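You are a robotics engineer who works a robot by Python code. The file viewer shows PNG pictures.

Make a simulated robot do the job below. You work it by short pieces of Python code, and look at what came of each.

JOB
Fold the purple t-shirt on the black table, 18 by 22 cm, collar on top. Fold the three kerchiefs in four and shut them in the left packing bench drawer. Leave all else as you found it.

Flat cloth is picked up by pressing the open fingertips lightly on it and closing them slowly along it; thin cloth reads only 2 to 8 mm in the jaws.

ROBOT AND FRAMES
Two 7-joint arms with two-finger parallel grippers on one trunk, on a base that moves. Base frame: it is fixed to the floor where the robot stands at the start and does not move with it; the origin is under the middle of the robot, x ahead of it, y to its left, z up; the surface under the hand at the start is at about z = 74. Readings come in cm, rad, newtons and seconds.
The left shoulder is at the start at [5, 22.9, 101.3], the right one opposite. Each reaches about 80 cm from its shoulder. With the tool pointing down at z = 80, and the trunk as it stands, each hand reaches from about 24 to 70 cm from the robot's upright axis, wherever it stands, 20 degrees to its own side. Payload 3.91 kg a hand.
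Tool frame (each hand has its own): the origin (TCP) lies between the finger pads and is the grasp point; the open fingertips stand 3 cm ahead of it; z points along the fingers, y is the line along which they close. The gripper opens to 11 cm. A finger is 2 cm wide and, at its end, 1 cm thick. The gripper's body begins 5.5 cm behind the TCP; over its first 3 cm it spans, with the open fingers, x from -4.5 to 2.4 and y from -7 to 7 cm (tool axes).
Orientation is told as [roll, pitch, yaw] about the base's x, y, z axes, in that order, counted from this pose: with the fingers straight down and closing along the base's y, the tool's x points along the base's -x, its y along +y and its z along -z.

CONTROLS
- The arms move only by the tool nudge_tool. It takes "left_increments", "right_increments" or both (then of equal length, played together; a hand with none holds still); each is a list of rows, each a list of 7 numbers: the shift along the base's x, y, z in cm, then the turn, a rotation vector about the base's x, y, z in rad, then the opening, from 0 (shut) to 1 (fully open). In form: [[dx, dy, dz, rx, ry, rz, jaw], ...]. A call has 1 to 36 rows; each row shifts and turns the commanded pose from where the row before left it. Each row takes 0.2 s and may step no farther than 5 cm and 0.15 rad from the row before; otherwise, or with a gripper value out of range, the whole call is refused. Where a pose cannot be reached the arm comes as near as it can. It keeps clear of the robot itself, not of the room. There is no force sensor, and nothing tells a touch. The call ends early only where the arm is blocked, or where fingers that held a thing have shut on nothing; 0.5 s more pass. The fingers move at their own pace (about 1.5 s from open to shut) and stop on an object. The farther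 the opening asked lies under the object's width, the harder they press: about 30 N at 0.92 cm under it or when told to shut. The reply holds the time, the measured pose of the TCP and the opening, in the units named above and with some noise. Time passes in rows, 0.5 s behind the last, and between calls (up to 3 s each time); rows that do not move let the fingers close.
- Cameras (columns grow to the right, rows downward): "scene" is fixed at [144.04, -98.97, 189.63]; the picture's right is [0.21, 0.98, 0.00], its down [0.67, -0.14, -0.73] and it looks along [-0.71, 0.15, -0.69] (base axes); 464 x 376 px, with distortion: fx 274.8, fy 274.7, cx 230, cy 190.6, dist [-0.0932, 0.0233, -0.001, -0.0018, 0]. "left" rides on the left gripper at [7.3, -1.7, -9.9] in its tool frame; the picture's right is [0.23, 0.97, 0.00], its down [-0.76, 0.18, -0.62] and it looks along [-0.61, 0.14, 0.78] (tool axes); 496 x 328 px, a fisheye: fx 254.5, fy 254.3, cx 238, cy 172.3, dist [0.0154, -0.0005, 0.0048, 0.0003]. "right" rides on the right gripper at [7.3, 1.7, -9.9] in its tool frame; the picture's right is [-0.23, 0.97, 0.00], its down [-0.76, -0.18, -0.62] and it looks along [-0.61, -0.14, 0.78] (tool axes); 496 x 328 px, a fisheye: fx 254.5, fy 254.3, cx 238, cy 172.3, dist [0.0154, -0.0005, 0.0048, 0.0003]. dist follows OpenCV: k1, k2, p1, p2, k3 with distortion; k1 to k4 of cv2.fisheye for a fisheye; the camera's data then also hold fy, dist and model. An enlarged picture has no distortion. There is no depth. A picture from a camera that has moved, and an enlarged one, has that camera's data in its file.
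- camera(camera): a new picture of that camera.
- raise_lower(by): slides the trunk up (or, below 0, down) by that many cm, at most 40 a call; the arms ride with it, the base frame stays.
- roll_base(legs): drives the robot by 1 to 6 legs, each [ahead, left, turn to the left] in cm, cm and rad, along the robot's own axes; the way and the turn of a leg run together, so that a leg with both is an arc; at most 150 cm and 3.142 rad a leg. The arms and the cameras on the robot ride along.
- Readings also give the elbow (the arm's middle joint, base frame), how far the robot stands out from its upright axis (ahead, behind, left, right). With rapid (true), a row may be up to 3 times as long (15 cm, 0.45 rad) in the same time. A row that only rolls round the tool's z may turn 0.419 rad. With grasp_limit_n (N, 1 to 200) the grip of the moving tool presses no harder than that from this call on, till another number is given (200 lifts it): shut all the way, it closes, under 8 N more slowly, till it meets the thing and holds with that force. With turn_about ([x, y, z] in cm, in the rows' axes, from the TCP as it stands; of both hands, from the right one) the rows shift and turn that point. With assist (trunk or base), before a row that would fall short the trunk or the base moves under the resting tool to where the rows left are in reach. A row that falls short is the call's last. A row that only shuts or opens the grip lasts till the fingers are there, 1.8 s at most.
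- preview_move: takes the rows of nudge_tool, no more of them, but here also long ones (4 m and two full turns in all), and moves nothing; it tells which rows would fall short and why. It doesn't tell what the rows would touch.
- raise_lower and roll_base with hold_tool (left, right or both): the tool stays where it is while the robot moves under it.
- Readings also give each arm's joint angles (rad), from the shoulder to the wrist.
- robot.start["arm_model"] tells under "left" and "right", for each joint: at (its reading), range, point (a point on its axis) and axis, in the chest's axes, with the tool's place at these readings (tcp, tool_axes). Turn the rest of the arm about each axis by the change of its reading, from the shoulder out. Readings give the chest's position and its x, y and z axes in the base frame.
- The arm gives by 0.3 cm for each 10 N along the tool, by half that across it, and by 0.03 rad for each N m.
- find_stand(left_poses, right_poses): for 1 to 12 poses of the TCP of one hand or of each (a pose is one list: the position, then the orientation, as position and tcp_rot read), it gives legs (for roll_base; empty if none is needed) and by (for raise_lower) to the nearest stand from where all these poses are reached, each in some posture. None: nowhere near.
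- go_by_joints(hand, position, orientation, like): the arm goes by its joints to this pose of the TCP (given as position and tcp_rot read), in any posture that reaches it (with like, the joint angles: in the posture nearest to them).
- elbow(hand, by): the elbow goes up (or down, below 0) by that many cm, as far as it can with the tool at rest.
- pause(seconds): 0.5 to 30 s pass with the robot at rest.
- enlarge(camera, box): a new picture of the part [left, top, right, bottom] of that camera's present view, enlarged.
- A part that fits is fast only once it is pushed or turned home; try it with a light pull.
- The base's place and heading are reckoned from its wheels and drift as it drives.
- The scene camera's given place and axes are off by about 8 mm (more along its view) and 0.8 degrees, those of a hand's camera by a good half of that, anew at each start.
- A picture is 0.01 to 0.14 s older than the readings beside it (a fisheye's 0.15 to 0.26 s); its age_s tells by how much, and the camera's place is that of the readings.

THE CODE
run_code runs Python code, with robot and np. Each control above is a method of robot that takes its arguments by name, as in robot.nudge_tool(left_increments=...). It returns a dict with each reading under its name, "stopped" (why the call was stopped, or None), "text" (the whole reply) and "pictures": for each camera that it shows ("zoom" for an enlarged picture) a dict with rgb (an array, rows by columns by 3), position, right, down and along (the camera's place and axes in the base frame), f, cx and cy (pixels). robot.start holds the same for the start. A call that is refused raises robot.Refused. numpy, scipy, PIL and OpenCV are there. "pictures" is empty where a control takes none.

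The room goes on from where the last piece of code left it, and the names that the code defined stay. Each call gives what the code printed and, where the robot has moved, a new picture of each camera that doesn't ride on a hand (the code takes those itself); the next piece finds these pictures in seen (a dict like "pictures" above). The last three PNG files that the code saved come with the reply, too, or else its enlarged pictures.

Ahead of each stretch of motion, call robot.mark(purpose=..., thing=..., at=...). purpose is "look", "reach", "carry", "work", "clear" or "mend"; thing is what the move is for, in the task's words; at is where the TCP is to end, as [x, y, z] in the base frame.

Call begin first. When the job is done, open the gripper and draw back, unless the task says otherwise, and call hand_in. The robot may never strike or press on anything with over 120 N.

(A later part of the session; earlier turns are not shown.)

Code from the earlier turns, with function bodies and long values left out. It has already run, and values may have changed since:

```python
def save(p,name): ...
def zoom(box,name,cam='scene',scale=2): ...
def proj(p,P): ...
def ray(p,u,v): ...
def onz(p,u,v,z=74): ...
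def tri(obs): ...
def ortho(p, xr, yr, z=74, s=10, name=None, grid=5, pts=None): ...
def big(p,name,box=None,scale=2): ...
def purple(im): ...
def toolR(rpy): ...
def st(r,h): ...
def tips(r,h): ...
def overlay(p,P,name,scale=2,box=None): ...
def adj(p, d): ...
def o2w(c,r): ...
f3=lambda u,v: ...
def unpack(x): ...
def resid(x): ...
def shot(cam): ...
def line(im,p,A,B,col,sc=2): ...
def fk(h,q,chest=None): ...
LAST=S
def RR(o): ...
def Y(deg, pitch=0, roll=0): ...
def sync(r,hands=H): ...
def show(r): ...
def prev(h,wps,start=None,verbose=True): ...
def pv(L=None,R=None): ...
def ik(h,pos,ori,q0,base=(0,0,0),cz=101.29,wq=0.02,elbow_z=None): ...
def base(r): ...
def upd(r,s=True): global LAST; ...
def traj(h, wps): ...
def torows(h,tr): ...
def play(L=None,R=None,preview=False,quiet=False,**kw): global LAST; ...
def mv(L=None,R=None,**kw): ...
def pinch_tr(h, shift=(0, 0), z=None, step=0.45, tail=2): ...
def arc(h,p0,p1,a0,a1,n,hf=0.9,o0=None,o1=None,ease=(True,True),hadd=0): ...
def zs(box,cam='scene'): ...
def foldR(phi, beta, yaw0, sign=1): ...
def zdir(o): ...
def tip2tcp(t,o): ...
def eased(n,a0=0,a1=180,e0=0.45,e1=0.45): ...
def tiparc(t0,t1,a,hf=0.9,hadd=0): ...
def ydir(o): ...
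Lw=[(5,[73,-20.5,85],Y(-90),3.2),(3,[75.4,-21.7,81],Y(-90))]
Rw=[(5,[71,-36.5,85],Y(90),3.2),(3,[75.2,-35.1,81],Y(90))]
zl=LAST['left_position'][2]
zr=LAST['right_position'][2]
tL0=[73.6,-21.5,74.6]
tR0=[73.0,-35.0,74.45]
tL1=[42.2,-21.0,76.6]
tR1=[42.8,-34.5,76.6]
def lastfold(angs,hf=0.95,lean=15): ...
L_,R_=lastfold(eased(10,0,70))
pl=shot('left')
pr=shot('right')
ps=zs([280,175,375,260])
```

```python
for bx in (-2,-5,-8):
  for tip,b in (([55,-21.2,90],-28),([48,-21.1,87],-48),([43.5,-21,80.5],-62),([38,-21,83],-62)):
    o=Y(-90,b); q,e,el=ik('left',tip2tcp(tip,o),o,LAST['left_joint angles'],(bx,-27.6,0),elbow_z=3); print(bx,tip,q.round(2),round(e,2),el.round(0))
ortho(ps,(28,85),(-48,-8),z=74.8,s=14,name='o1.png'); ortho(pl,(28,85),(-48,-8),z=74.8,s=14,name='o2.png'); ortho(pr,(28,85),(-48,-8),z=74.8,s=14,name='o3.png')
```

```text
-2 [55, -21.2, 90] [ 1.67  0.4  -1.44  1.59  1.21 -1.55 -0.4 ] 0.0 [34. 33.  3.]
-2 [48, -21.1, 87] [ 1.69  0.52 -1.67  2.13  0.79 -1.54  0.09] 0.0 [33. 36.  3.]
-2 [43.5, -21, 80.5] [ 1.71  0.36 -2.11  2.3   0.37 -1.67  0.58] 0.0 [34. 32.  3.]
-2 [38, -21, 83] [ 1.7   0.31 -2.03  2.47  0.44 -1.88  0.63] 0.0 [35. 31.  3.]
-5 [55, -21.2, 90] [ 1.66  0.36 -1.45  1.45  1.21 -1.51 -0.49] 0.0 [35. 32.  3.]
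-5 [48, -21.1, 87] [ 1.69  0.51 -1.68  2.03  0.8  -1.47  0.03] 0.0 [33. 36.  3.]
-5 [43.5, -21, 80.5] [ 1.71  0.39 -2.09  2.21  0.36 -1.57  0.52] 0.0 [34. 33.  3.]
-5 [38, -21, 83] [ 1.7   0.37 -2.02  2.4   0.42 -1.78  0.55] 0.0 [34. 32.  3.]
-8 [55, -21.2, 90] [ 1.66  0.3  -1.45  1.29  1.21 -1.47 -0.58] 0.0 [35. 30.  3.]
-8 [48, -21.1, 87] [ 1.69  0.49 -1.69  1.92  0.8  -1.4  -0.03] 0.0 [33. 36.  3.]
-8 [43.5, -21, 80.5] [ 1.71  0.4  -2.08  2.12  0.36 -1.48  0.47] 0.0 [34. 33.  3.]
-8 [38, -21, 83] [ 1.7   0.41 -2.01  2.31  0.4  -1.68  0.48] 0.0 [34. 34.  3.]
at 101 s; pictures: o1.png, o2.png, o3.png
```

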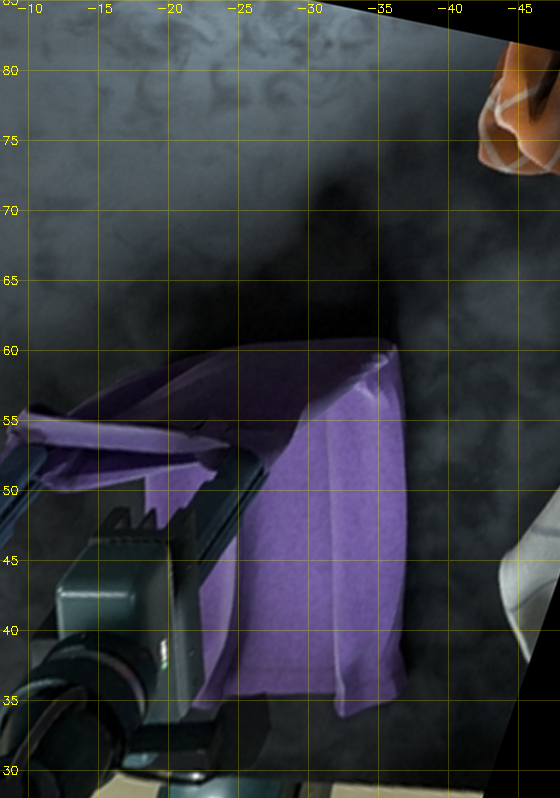

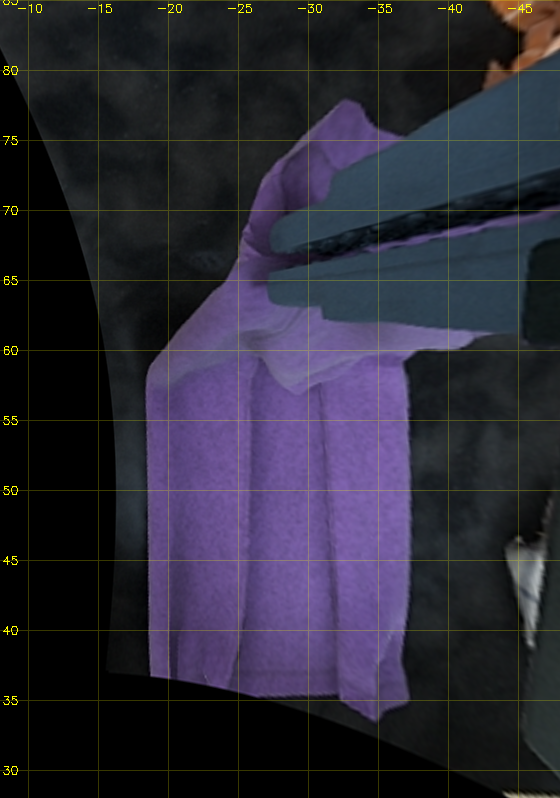

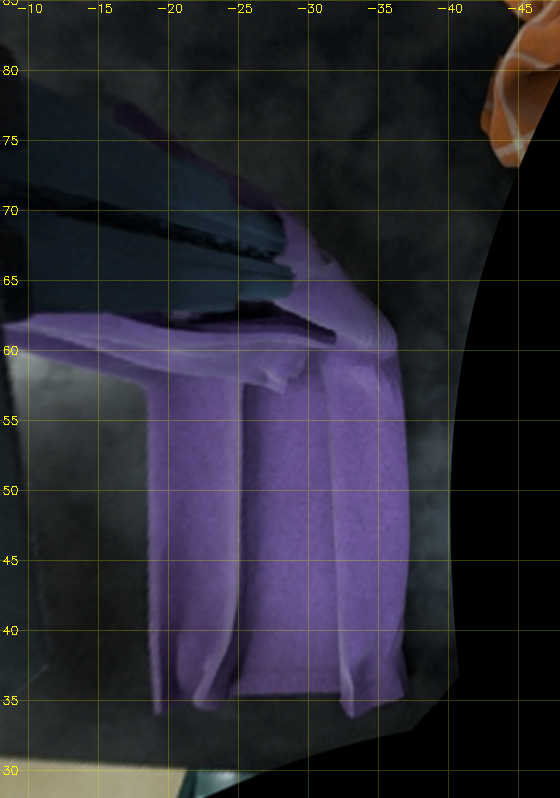

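```python
def lastfold2(angs,hf=0.93):
    L=[];R=[]
    for a in angs:
        b=-np.interp(a,[70,100,135,165],[5.8,27,48,62])
        o=Y(-90,b); L.append((tip2tcp(tiparc(tL0,tL1,a,hf),o),o,0))
        o=Y(90,b); R.append((tip2tcp(tiparc(tR0,tR1,a,hf),o),o,0))
    return L,R
L_,R_=lastfold2(eased(5,70,100)); play(L=L_,R=R_,preview=True); play(L=L_,R=R_)
r=robot.roll_base(legs=[[-16,0,0]],hold_tool='both'); LAST=r; show(r); print(r['text'].splitlines()[-8:])
sync(r)
L_,R_=lastfold2(eased(12,100,165)); play(L=L_,R=R_,preview=True)
```

```text
preview: every row is in reach
left 5 rows; max step 2.35 cm 0.094 rad
right 5 rows; max step 2.27 cm 0.094 rad
t=102.2 stop=None base=[13.24, -27.61, 0.0]
  l p=[53.82, -21.25, 92.78] rpy=[27.1, 0.0, -90.3] w=0.39 dcmd=[0.01, -0.04, -0.05]
  r p=[53.91, -34.73, 92.23] rpy=[-27.0, -0.1, 89.9] w=0.23 dcmd=[-0.01, -0.02, 0.01]
t=106.1 stop=None base=[-2.64, -27.95, 0.001]
  l p=[53.88, -21.09, 92.83] rpy=[27.3, 0.0, -90.2] w=0.39 dcmd=[0.07, 0.12, 0.0]
  r p=[54.01, -34.62, 92.19] rpy=[-27.0, 0.0, 90.0] w=0.23 dcmd=[0.09, 0.09, -0.03]
['right_grip_width: 0.23', 'right_joint angles: [1.902, 0.391, -1.78, 1.545, 1.443, -1.306, -0.387]', 'right_elbow: [30.3, -60.59, 110.49]', 'trunk travel left (down, up): [-23.3, 27.0]', 'robot x, y, heading: [-2.64, -27.95, 0.001]', 'stands out: [59.0, 30.0, 39.0, 40.0]', 'chest position: [-2.65, -27.68, 101.29]', 'chest axes: [[1.0, -0.0002, 0.0001], [0.0002, 1.0, 0.0], [-0.0001, 0.0, 1.0]]']
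preview: every row is in reach
left 12 rows; max step 1.99 cm 0.072 rad
right 12 rows; max step 1.91 cm 0.072 rad
at 106 s; pictures: scene
```

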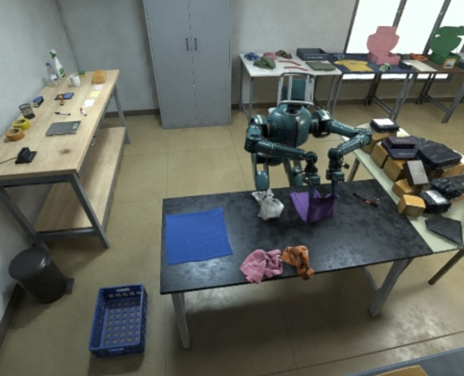

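```python
play(L=L_,R=R_)
pl=shot('left'); pr=shot('right'); big(pl,'o1.png'); ps=zs([280,170,360,240]); big(ps,'o3.png')
ortho(ps,(28,70),(-48,-8),z=75.3,s=18,name='o2.png')
```

```text
t=109.3 stop=None base=[-2.64, -27.95, 0.001]
  l p=[40.08, -21.07, 81.76] rpy=[62.2, -0.2, -90.0] w=0.39 dcmd=[-0.01, -0.06, 0.01]
  r p=[40.6, -34.46, 81.66] rpy=[-62.1, 0.0, 90.0] w=0.23 dcmd=[-0.07, 0.05, 0.05]
at 109 s; pictures: scene, o1.png, o3.png, o2.png
```

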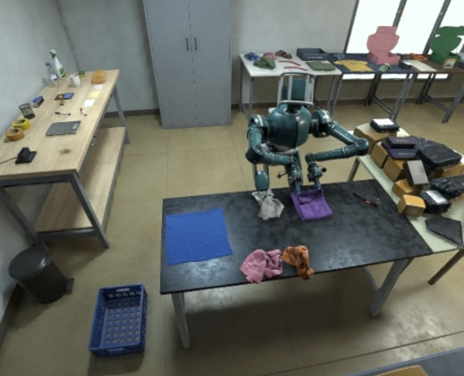

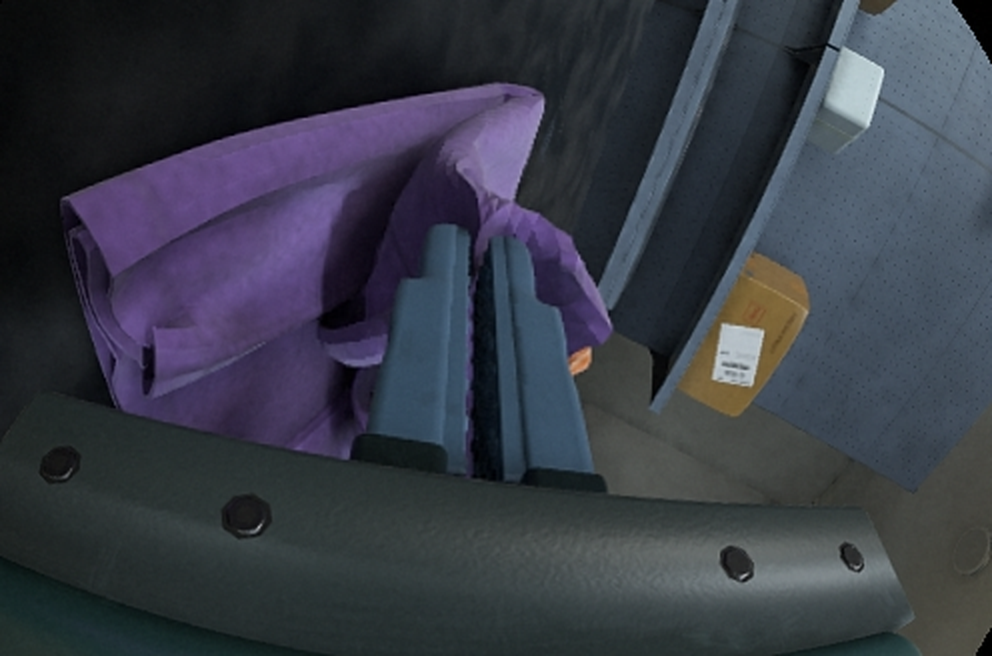

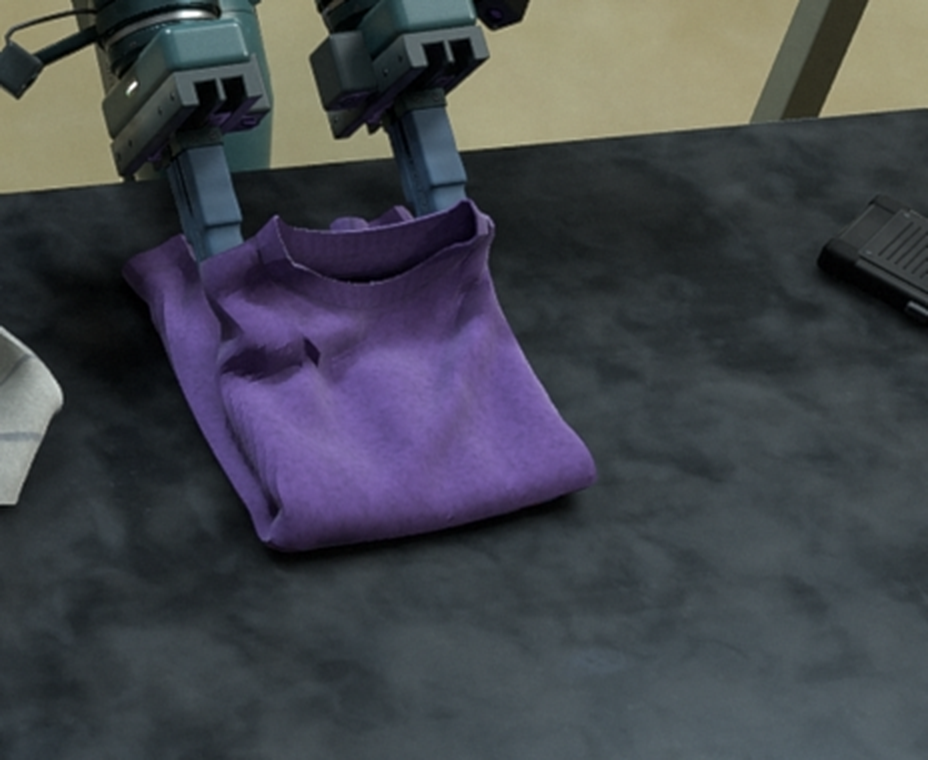

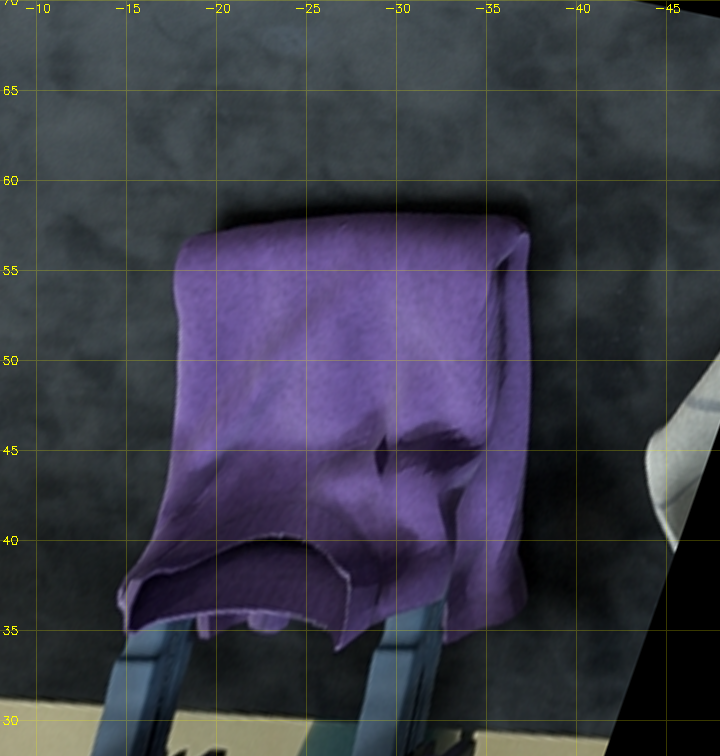

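```python
oL=Y(-90,-62); oR=Y(90,-62)
a=tip2tcp([41.9,-21.3,79.0],oL); b=tip2tcp([41.5,-34.9,79.0],oR)
up=np.array([np.cos(np.radians(62)),0,np.sin(np.radians(62))]); zd=zdir(oL)
mv(L=[(4,a,oL)],R=[(4,b,oR)])
robot.mark(purpose='clear',thing='purple t-shirt',at=[33,-15,88])
Lw=[(2,a+up*0.6,None,1.8),(5,a+up*0.6+[-6.5,0,0.3]),(5,[33,-13,88],Y(-80,-45),3)]
Rw=[(2,b+up*0.6,None,1.8),(5,b+up*0.6+[-6.5,0,0.3]),(5,[33,-42,88],Y(80,-45),3)]
mv(L=Lw,R=Rw,preview=True)
```

```text
t=110.5 stop=None base=[-2.64, -27.95, 0.001]
  l p=[39.31, -21.35, 80.4] rpy=[62.2, -0.1, -90.0] w=0.39 dcmd=[0.06, -0.05, -0.01]
  r p=[38.82, -34.92, 80.36] rpy=[-62.0, 0.0, 90.0] w=0.23 dcmd=[-0.03, -0.02, -0.05]
preview: left hand would fall short: row 9, 10, 11, 12 (row 9: joint 4 at its end (1 is at the shoulder); short by 1.3 cm and 0.035 rad; the last pose is in reach with the trunk moved by -15.0 cm; with assist the robot looks for a place from which the rows are in reach)
right hand would fall short: row 9, 10, 11, 12 (row 9: joint 4 at its end (1 is at the shoulder); short by 2.1 cm and 0.07 rad; the last pose is in reach with the trunk moved by -15.0 cm; with assist the robot looks for a place from which the rows are in reach)
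left 12 rows; max step 2.92 cm 0.069 rad
right 12 rows; max step 2.67 cm 0.069 rad
at 111 s; pictures: scene
```

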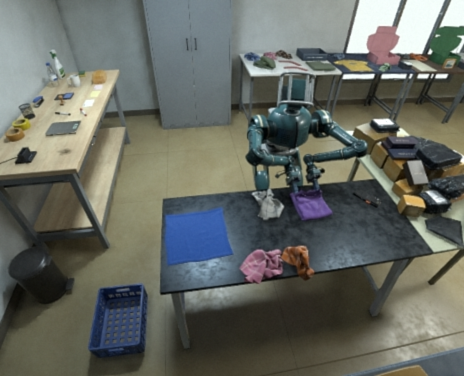

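```python
Lw=[(2,a+up*0.6,None,1.8),(5,a+up*0.6+[-6,0,0.3]),(6,[34,-17,88],Y(-80,-22),3)]
Rw=[(2,b+up*0.6,None,1.8),(5,b+up*0.6+[-6,0,0.3]),(6,[34,-40,88],Y(80,-22),3)]
r=mv(L=Lw,R=Rw,preview=True)
if 'short' not in r['text']:
    mv(L=Lw,R=Rw)
    pl=shot('left'); pr=shot('right'); ps=zs([280,175,350,235]); big(ps,'o3.png')
    ortho(pl,(28,64),(-46,-8),z=75.3,s=18,name='o1.png',grid=2); ortho(pr,(28,64),(-46,-8),z=75.3,s=18,name='o2.png',grid=2)
```

```text
preview: every row is in reach
left 13 rows; max step 1.82 cm 0.120 rad
right 13 rows; max step 1.93 cm 0.120 rad
t=113.9 stop=None base=[-2.64, -27.95, 0.001]
  l p=[33.99, -16.98, 88.05] rpy=[21.8, -3.8, -81.0] w=3.08 dcmd=[-0.01, 0.02, 0.05]
  r p=[34.09, -39.98, 88.01] rpy=[-21.6, -3.9, 80.5] w=3.13 dcmd=[0.09, 0.02, 0.01]
at 114 s; pictures: scene, o3.png, o1.png, o2.png
```

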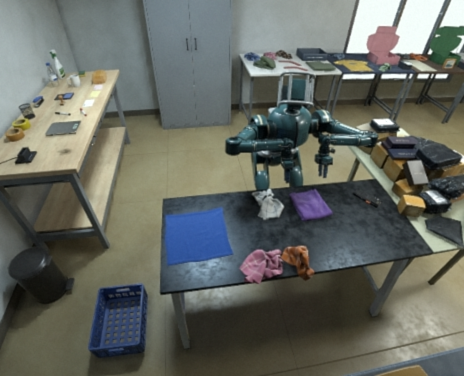

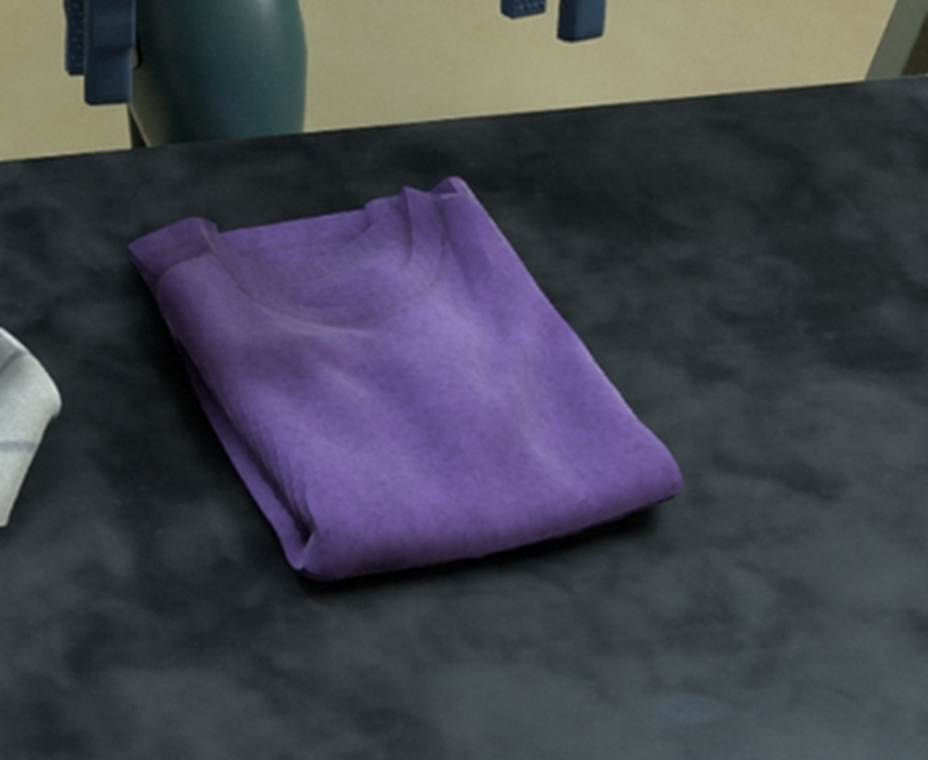

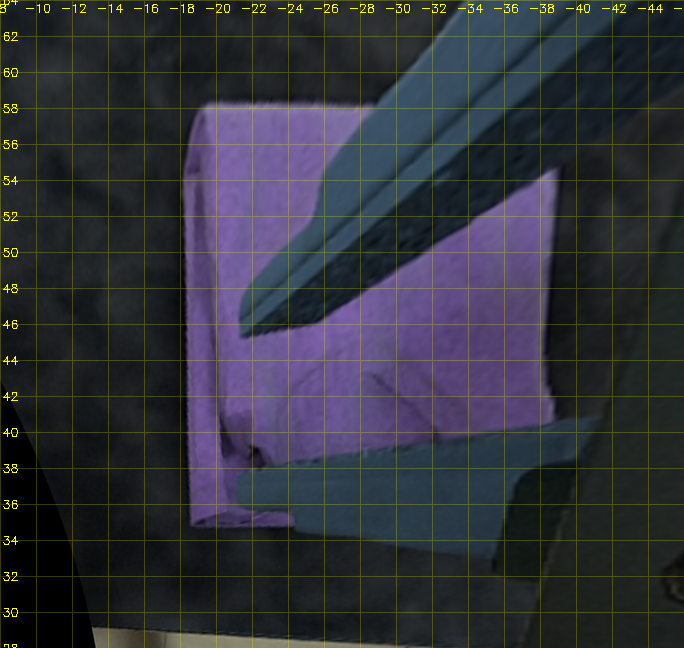

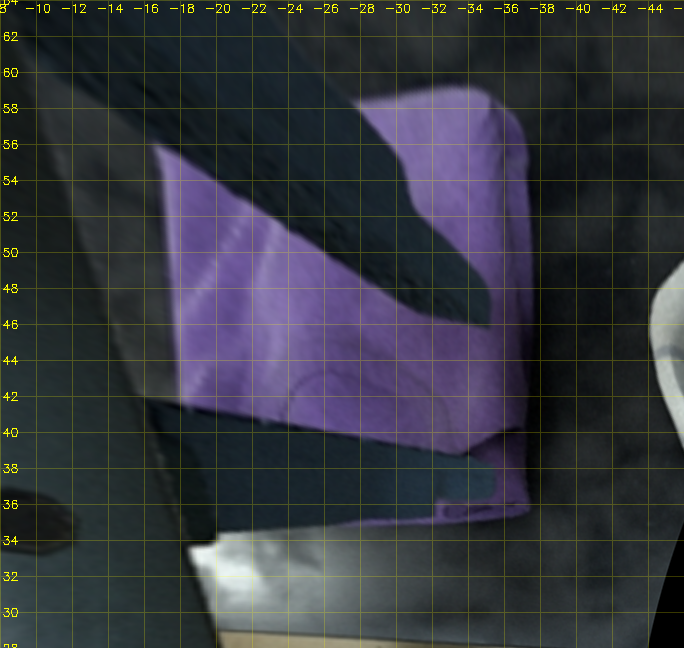

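```python
ortho(ps,(28,64),(-46,-8),z=75.2,s=18,name='o1.png',grid=2)
pw=zs([240,180,295,228]); big(pw,'o2.png')
pz=zs([200,170,345,295]); ortho(pz,(22,95),(-95,-10),z=74.2,s=11,name='o3.png')
```

```text
at 114 s; pictures: o1.png, o2.png, o3.png
```

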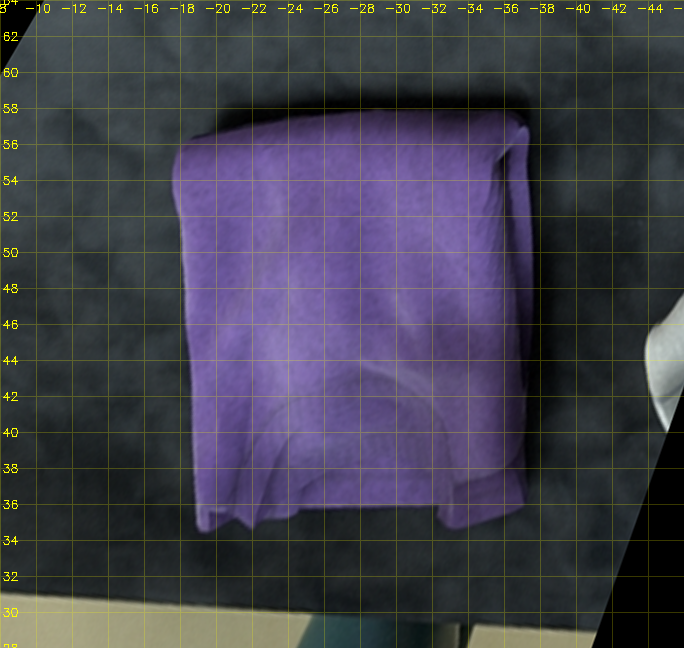

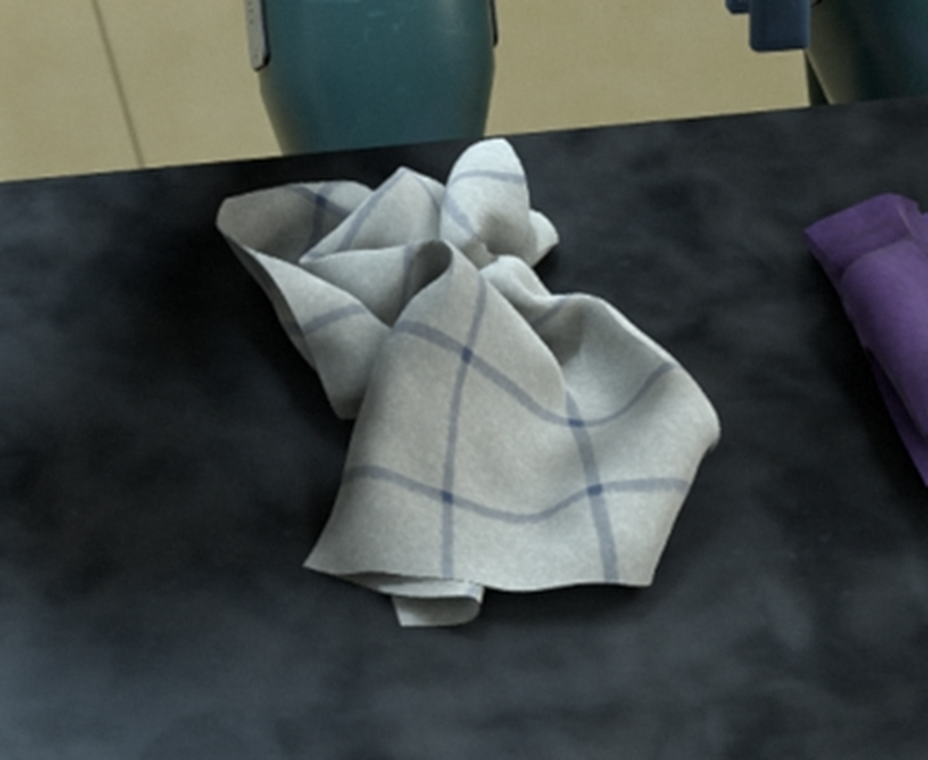

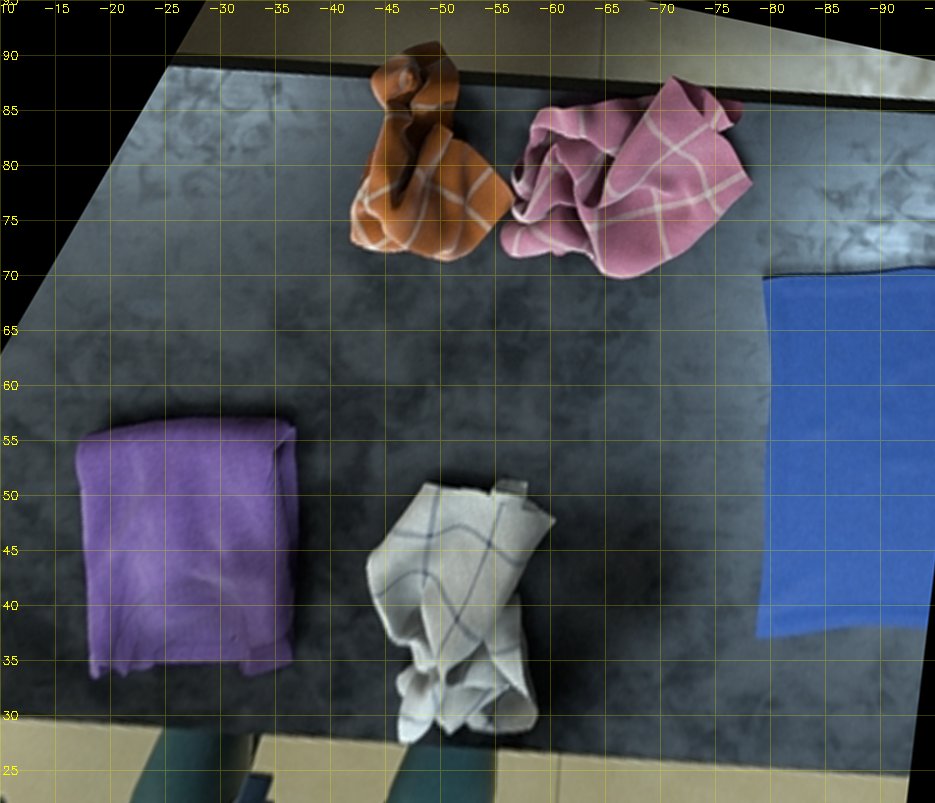

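```python
robot.mark(purpose='reach',thing='white kerchief',at=[35,-47.5,77.2])
r=upd(robot.roll_base(legs=[[4,-28.5,0]]))
pl=shot('left'); pr=shot('right'); big(pl,'o1.png'); big(pr,'o2.png')
ps=zs([230,170,320,240]); big(ps,'o3.png')
```

```text
t=117.0 stop=None base=[1.28, -56.16, 0.004]
  l p=[37.87, -45.09, 88.04] rpy=[21.8, -3.7, -80.7] w=3.08 dcmd=[0.0, 0.0, 0.0]
  r p=[38.01, -68.08, 87.99] rpy=[-21.6, -3.9, 80.8] w=3.13 dcmd=[0.0, 0.0, 0.0]
at 117 s; pictures: scene, o1.png, o2.png, o3.png
```

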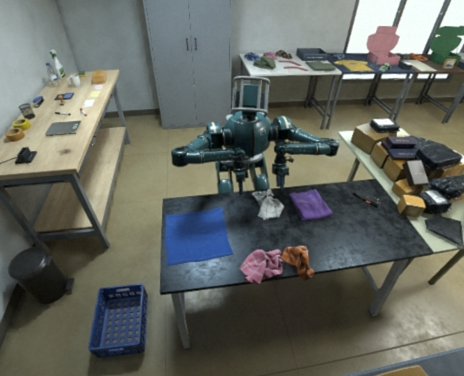

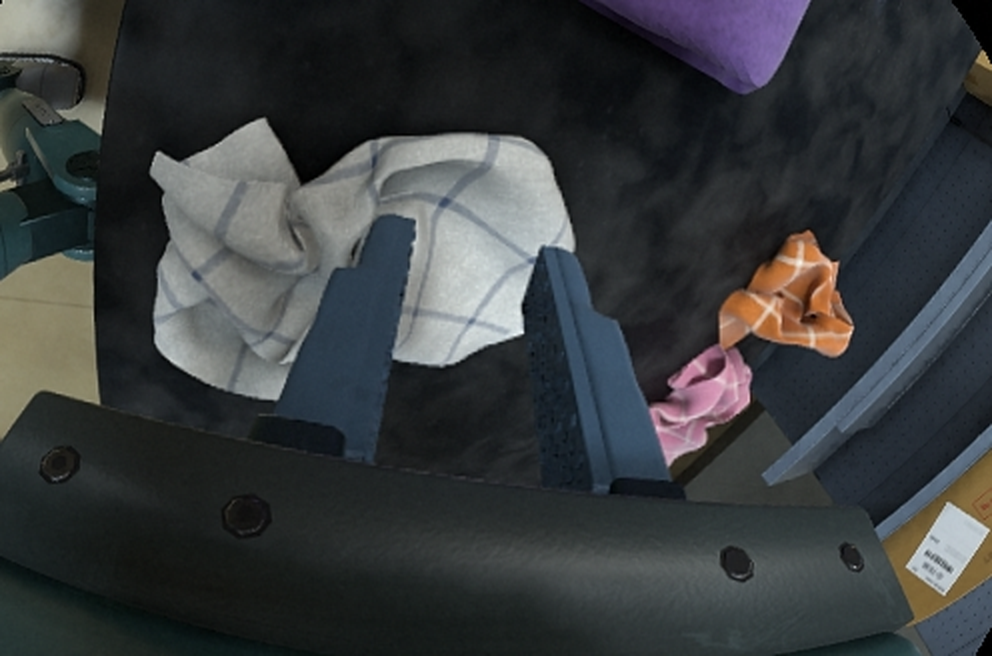

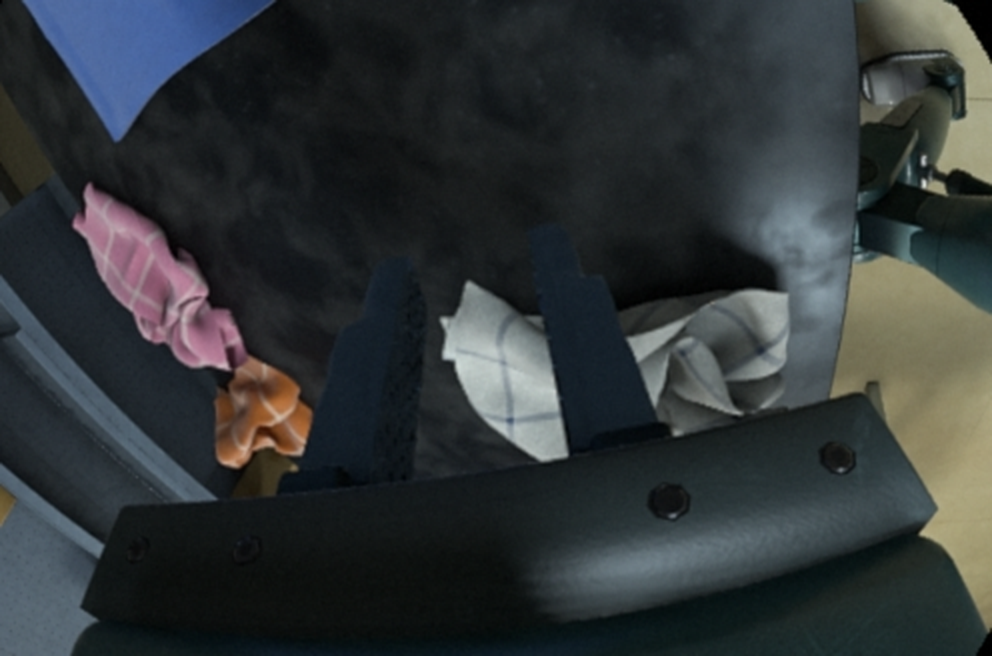

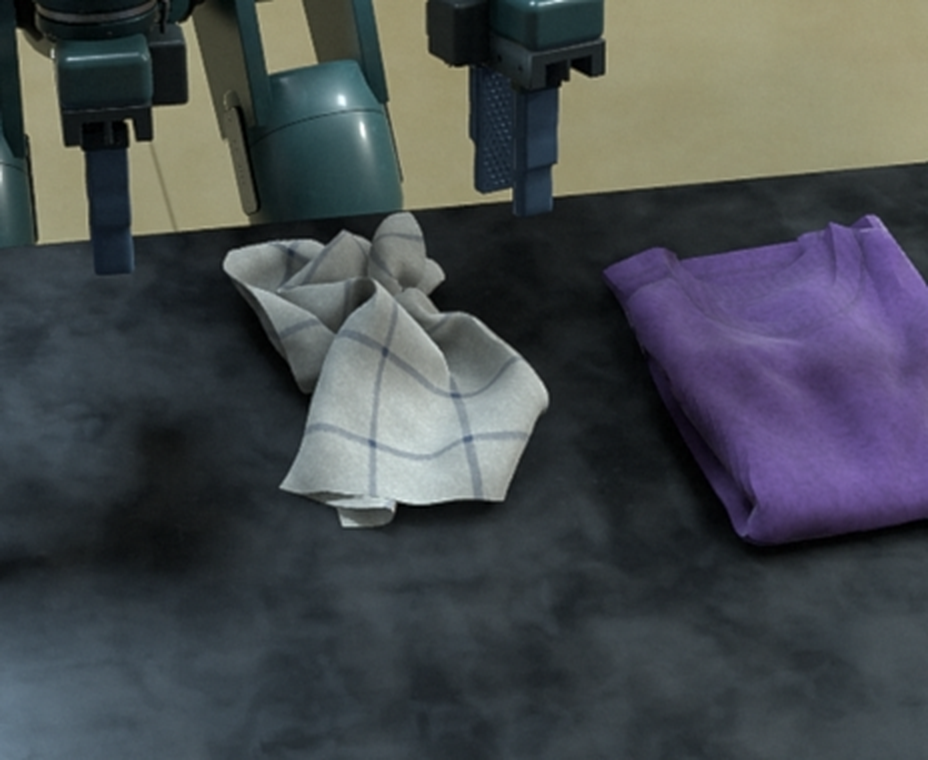

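```python
zl=zs([60,45,300,215],'left'); big(zl,'o1.png')
zr=zs([205,110,410,245],'right'); big(zr,'o2.png')
pw=zs([245,200,285,225]); big(pw,'o3.png')
```

```text
at 117 s; pictures: o1.png, o2.png, o3.png
```

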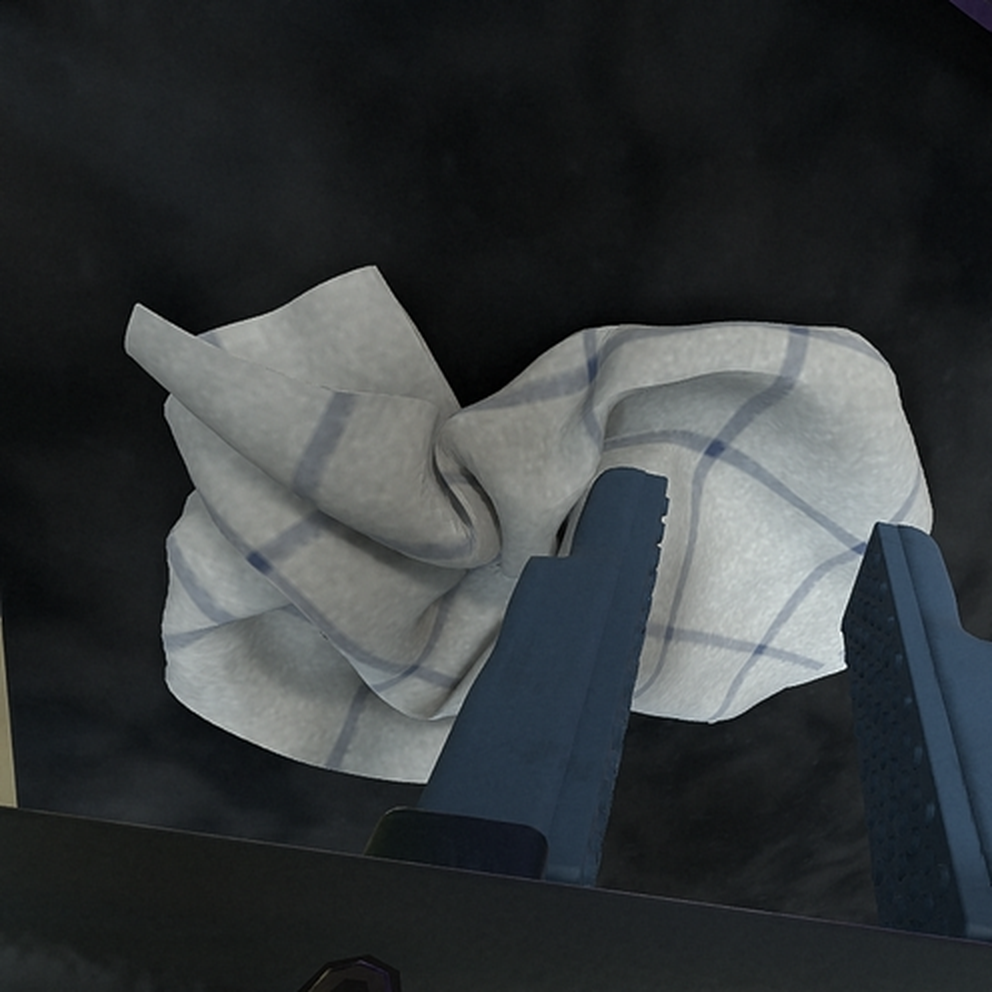

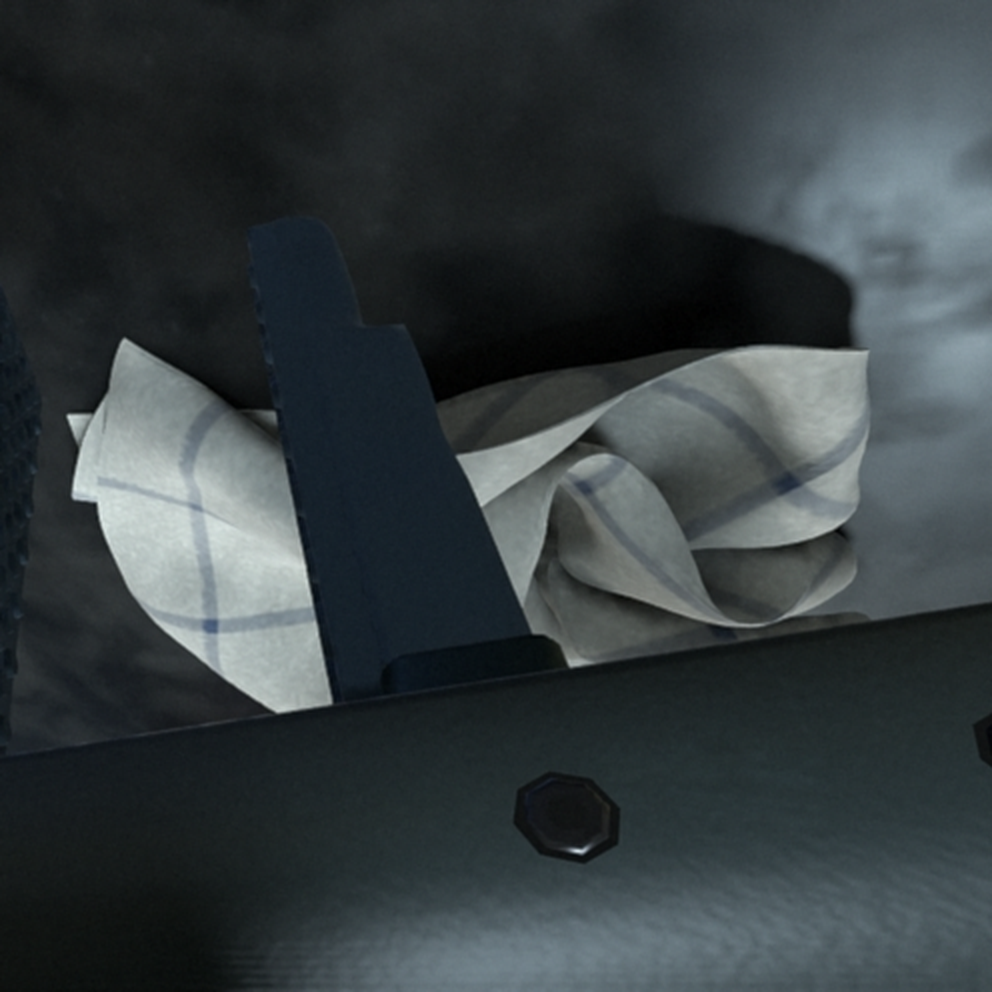

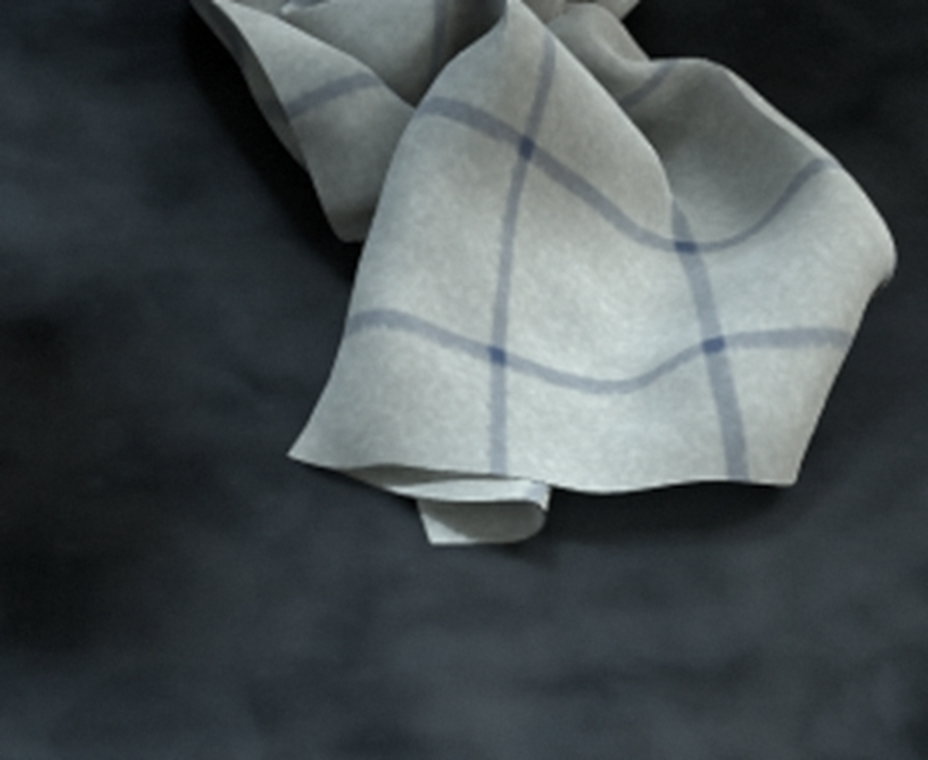

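```python
OFFchk=None
zl2=zs([65,50,165,135],'left'); big(zl2,'o1.png')
pw2=zs([252,182,287,207]); big(pw2,'o2.png')
pg=zs([228,165,300,215]); overlay(pg,np.vstack([tips(LAST,'left'),tips(LAST,'right')]),'o3.png',2)
```

```text
at 117 s; pictures: o1.png, o2.png, o3.png
```

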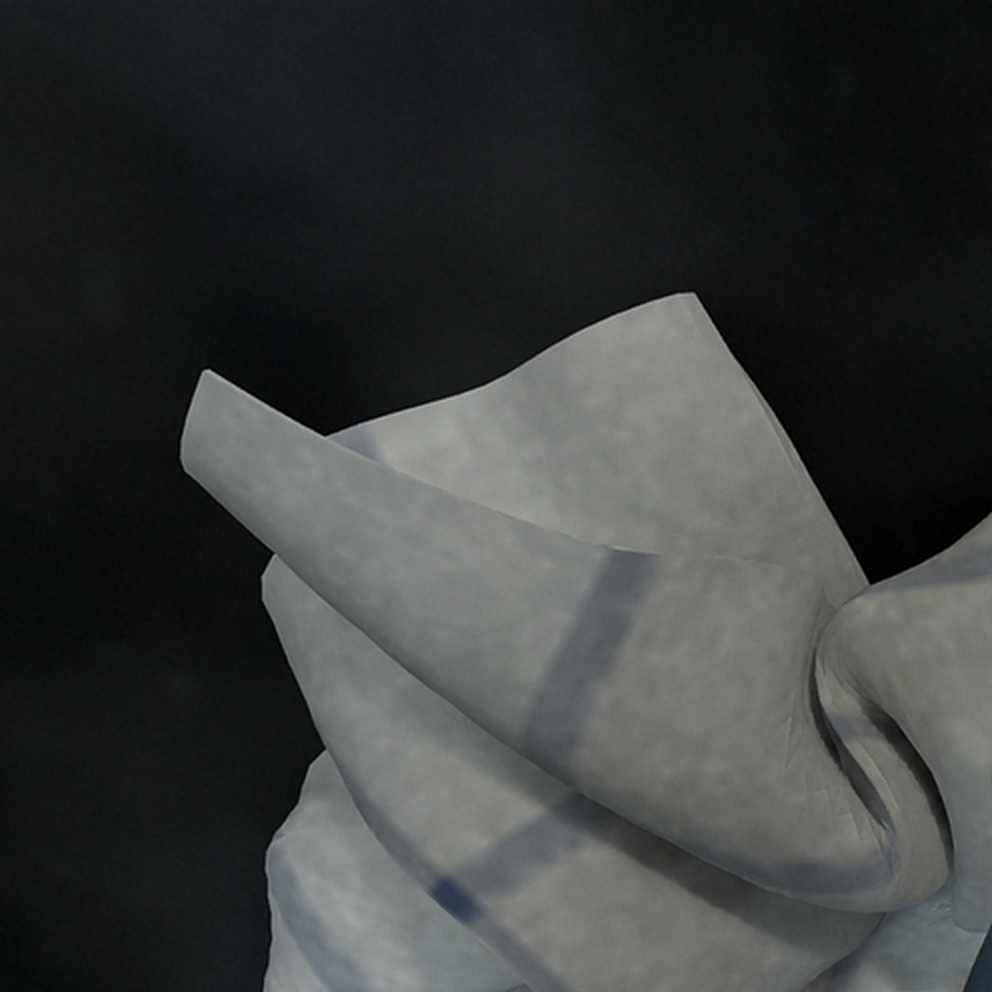

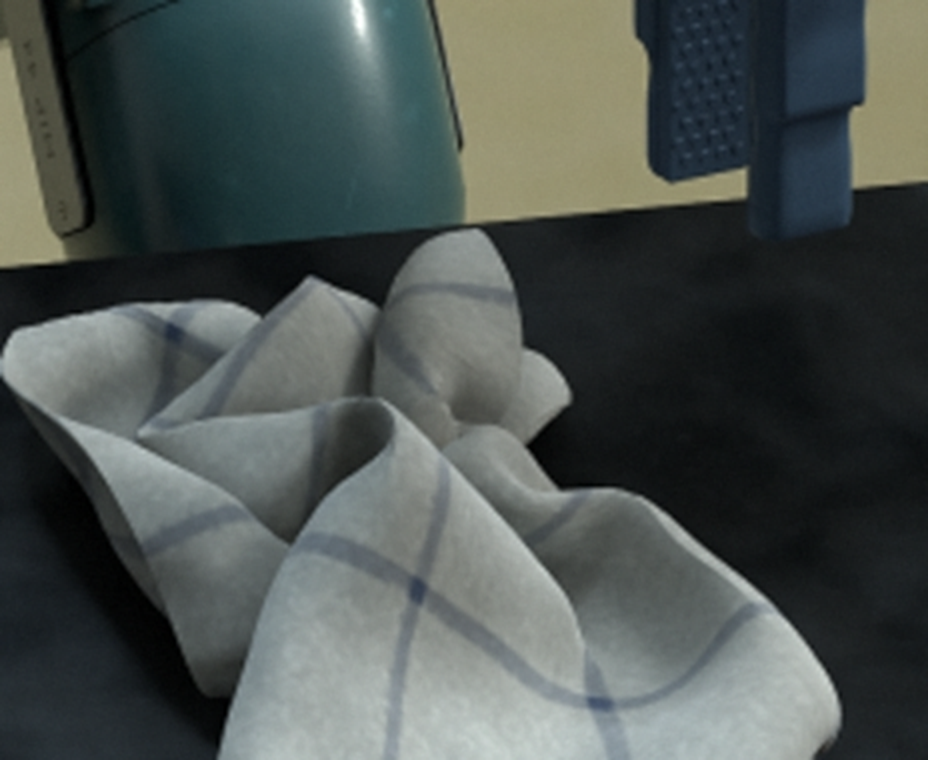

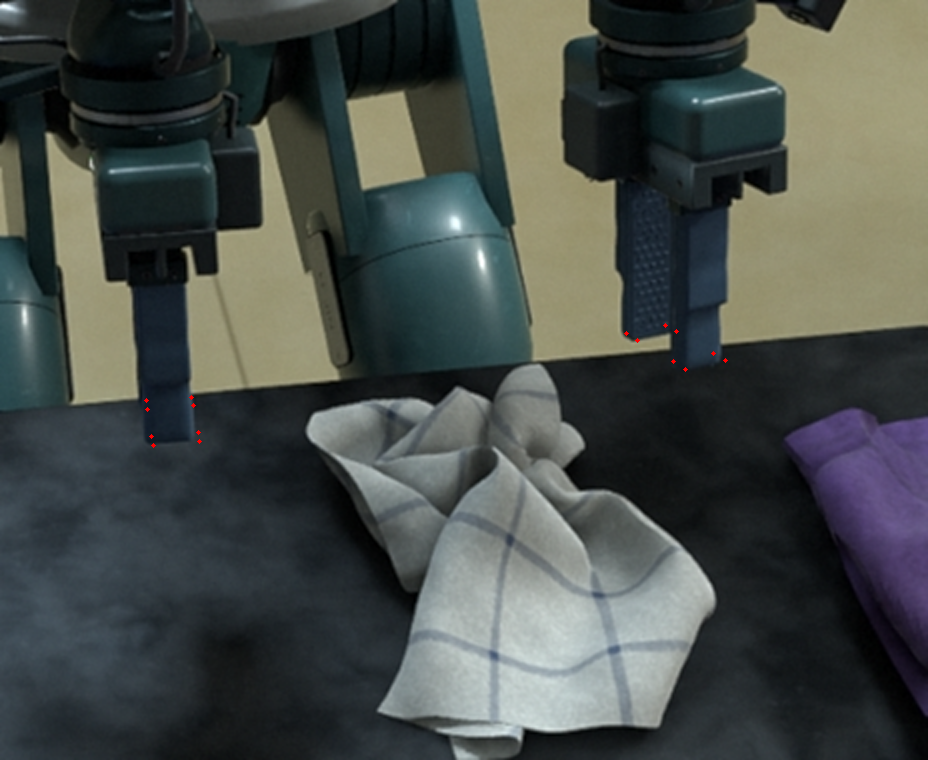

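```python
def T2(*obs):
    X,e=tri([(p,u/2-0.25,v/2-0.25) for p,u,v in obs]); print(X.round(2),np.round(e,2)); return X
T2((zl2,208,370),(pw2,478,229)); T2((zl2,185,465),(pw2,450,233)); T2((zl2,630,548),(pw2,516,298)); T2((zl2,545,755),(pw2,400,297)); T2((zl2,693,293),(pw2,570,398))
T2((zr,68,414),(pw,430,545)); T2((zr,124,339),(pw,290,455)); T2((zr,868,350),(pw2,5,345))
```

```text
[ 29.88 -47.31  76.3 ] [0.03 0.03]
[ 29.8  -48.1   76.38] [0.13 0.13]
[ 33.34 -47.66  77.37] [0.02 0.02]
[ 32.73 -50.22  77.3 ] [0.04 0.04]
[ 33.85 -46.13  74.36] [0.06 0.06]
[ 50.99 -57.6   73.98] [0.22 0.22]
[ 47.61 -60.18  74.06] [0.17 0.17]
[ 30.13 -58.54  75.32] [0.33 0.33]
at 117 s; pictures: none, as the robot has not moved
```

```python
robot.mark(purpose='reach',thing='white kerchief, raised corner',at=[31.1,-47.7,78.4])
Lw=[(9,[31.3,-47.6,84],Y(-12),2.8),(4,[31.1,-47.7,78.4])]
mv(L=Lw,preview=True); mv(L=Lw)
zl=zs([150,60,330,200],'left'); big(zl,'o1.png'); pw=zs([245,175,300,215]); big(pw,'o2.png')
```

```text
preview: every row is in reach
left 13 rows; max step 1.72 cm 0.138 rad
t=120.0 stop=None base=[1.27, -56.15, 0.004]
  l p=[31.1, -47.71, 78.33] rpy=[-0.1, 0.2, -12.2] w=2.78 dcmd=[0.0, -0.01, -0.07]
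  r p=[37.99, -68.07, 88.0] rpy=[-21.6, -3.9, 80.8] w=3.13 dcmd=[-0.02, 0.01, 0.01]
at 120 s; pictures: scene, o1.png, o2.png
```

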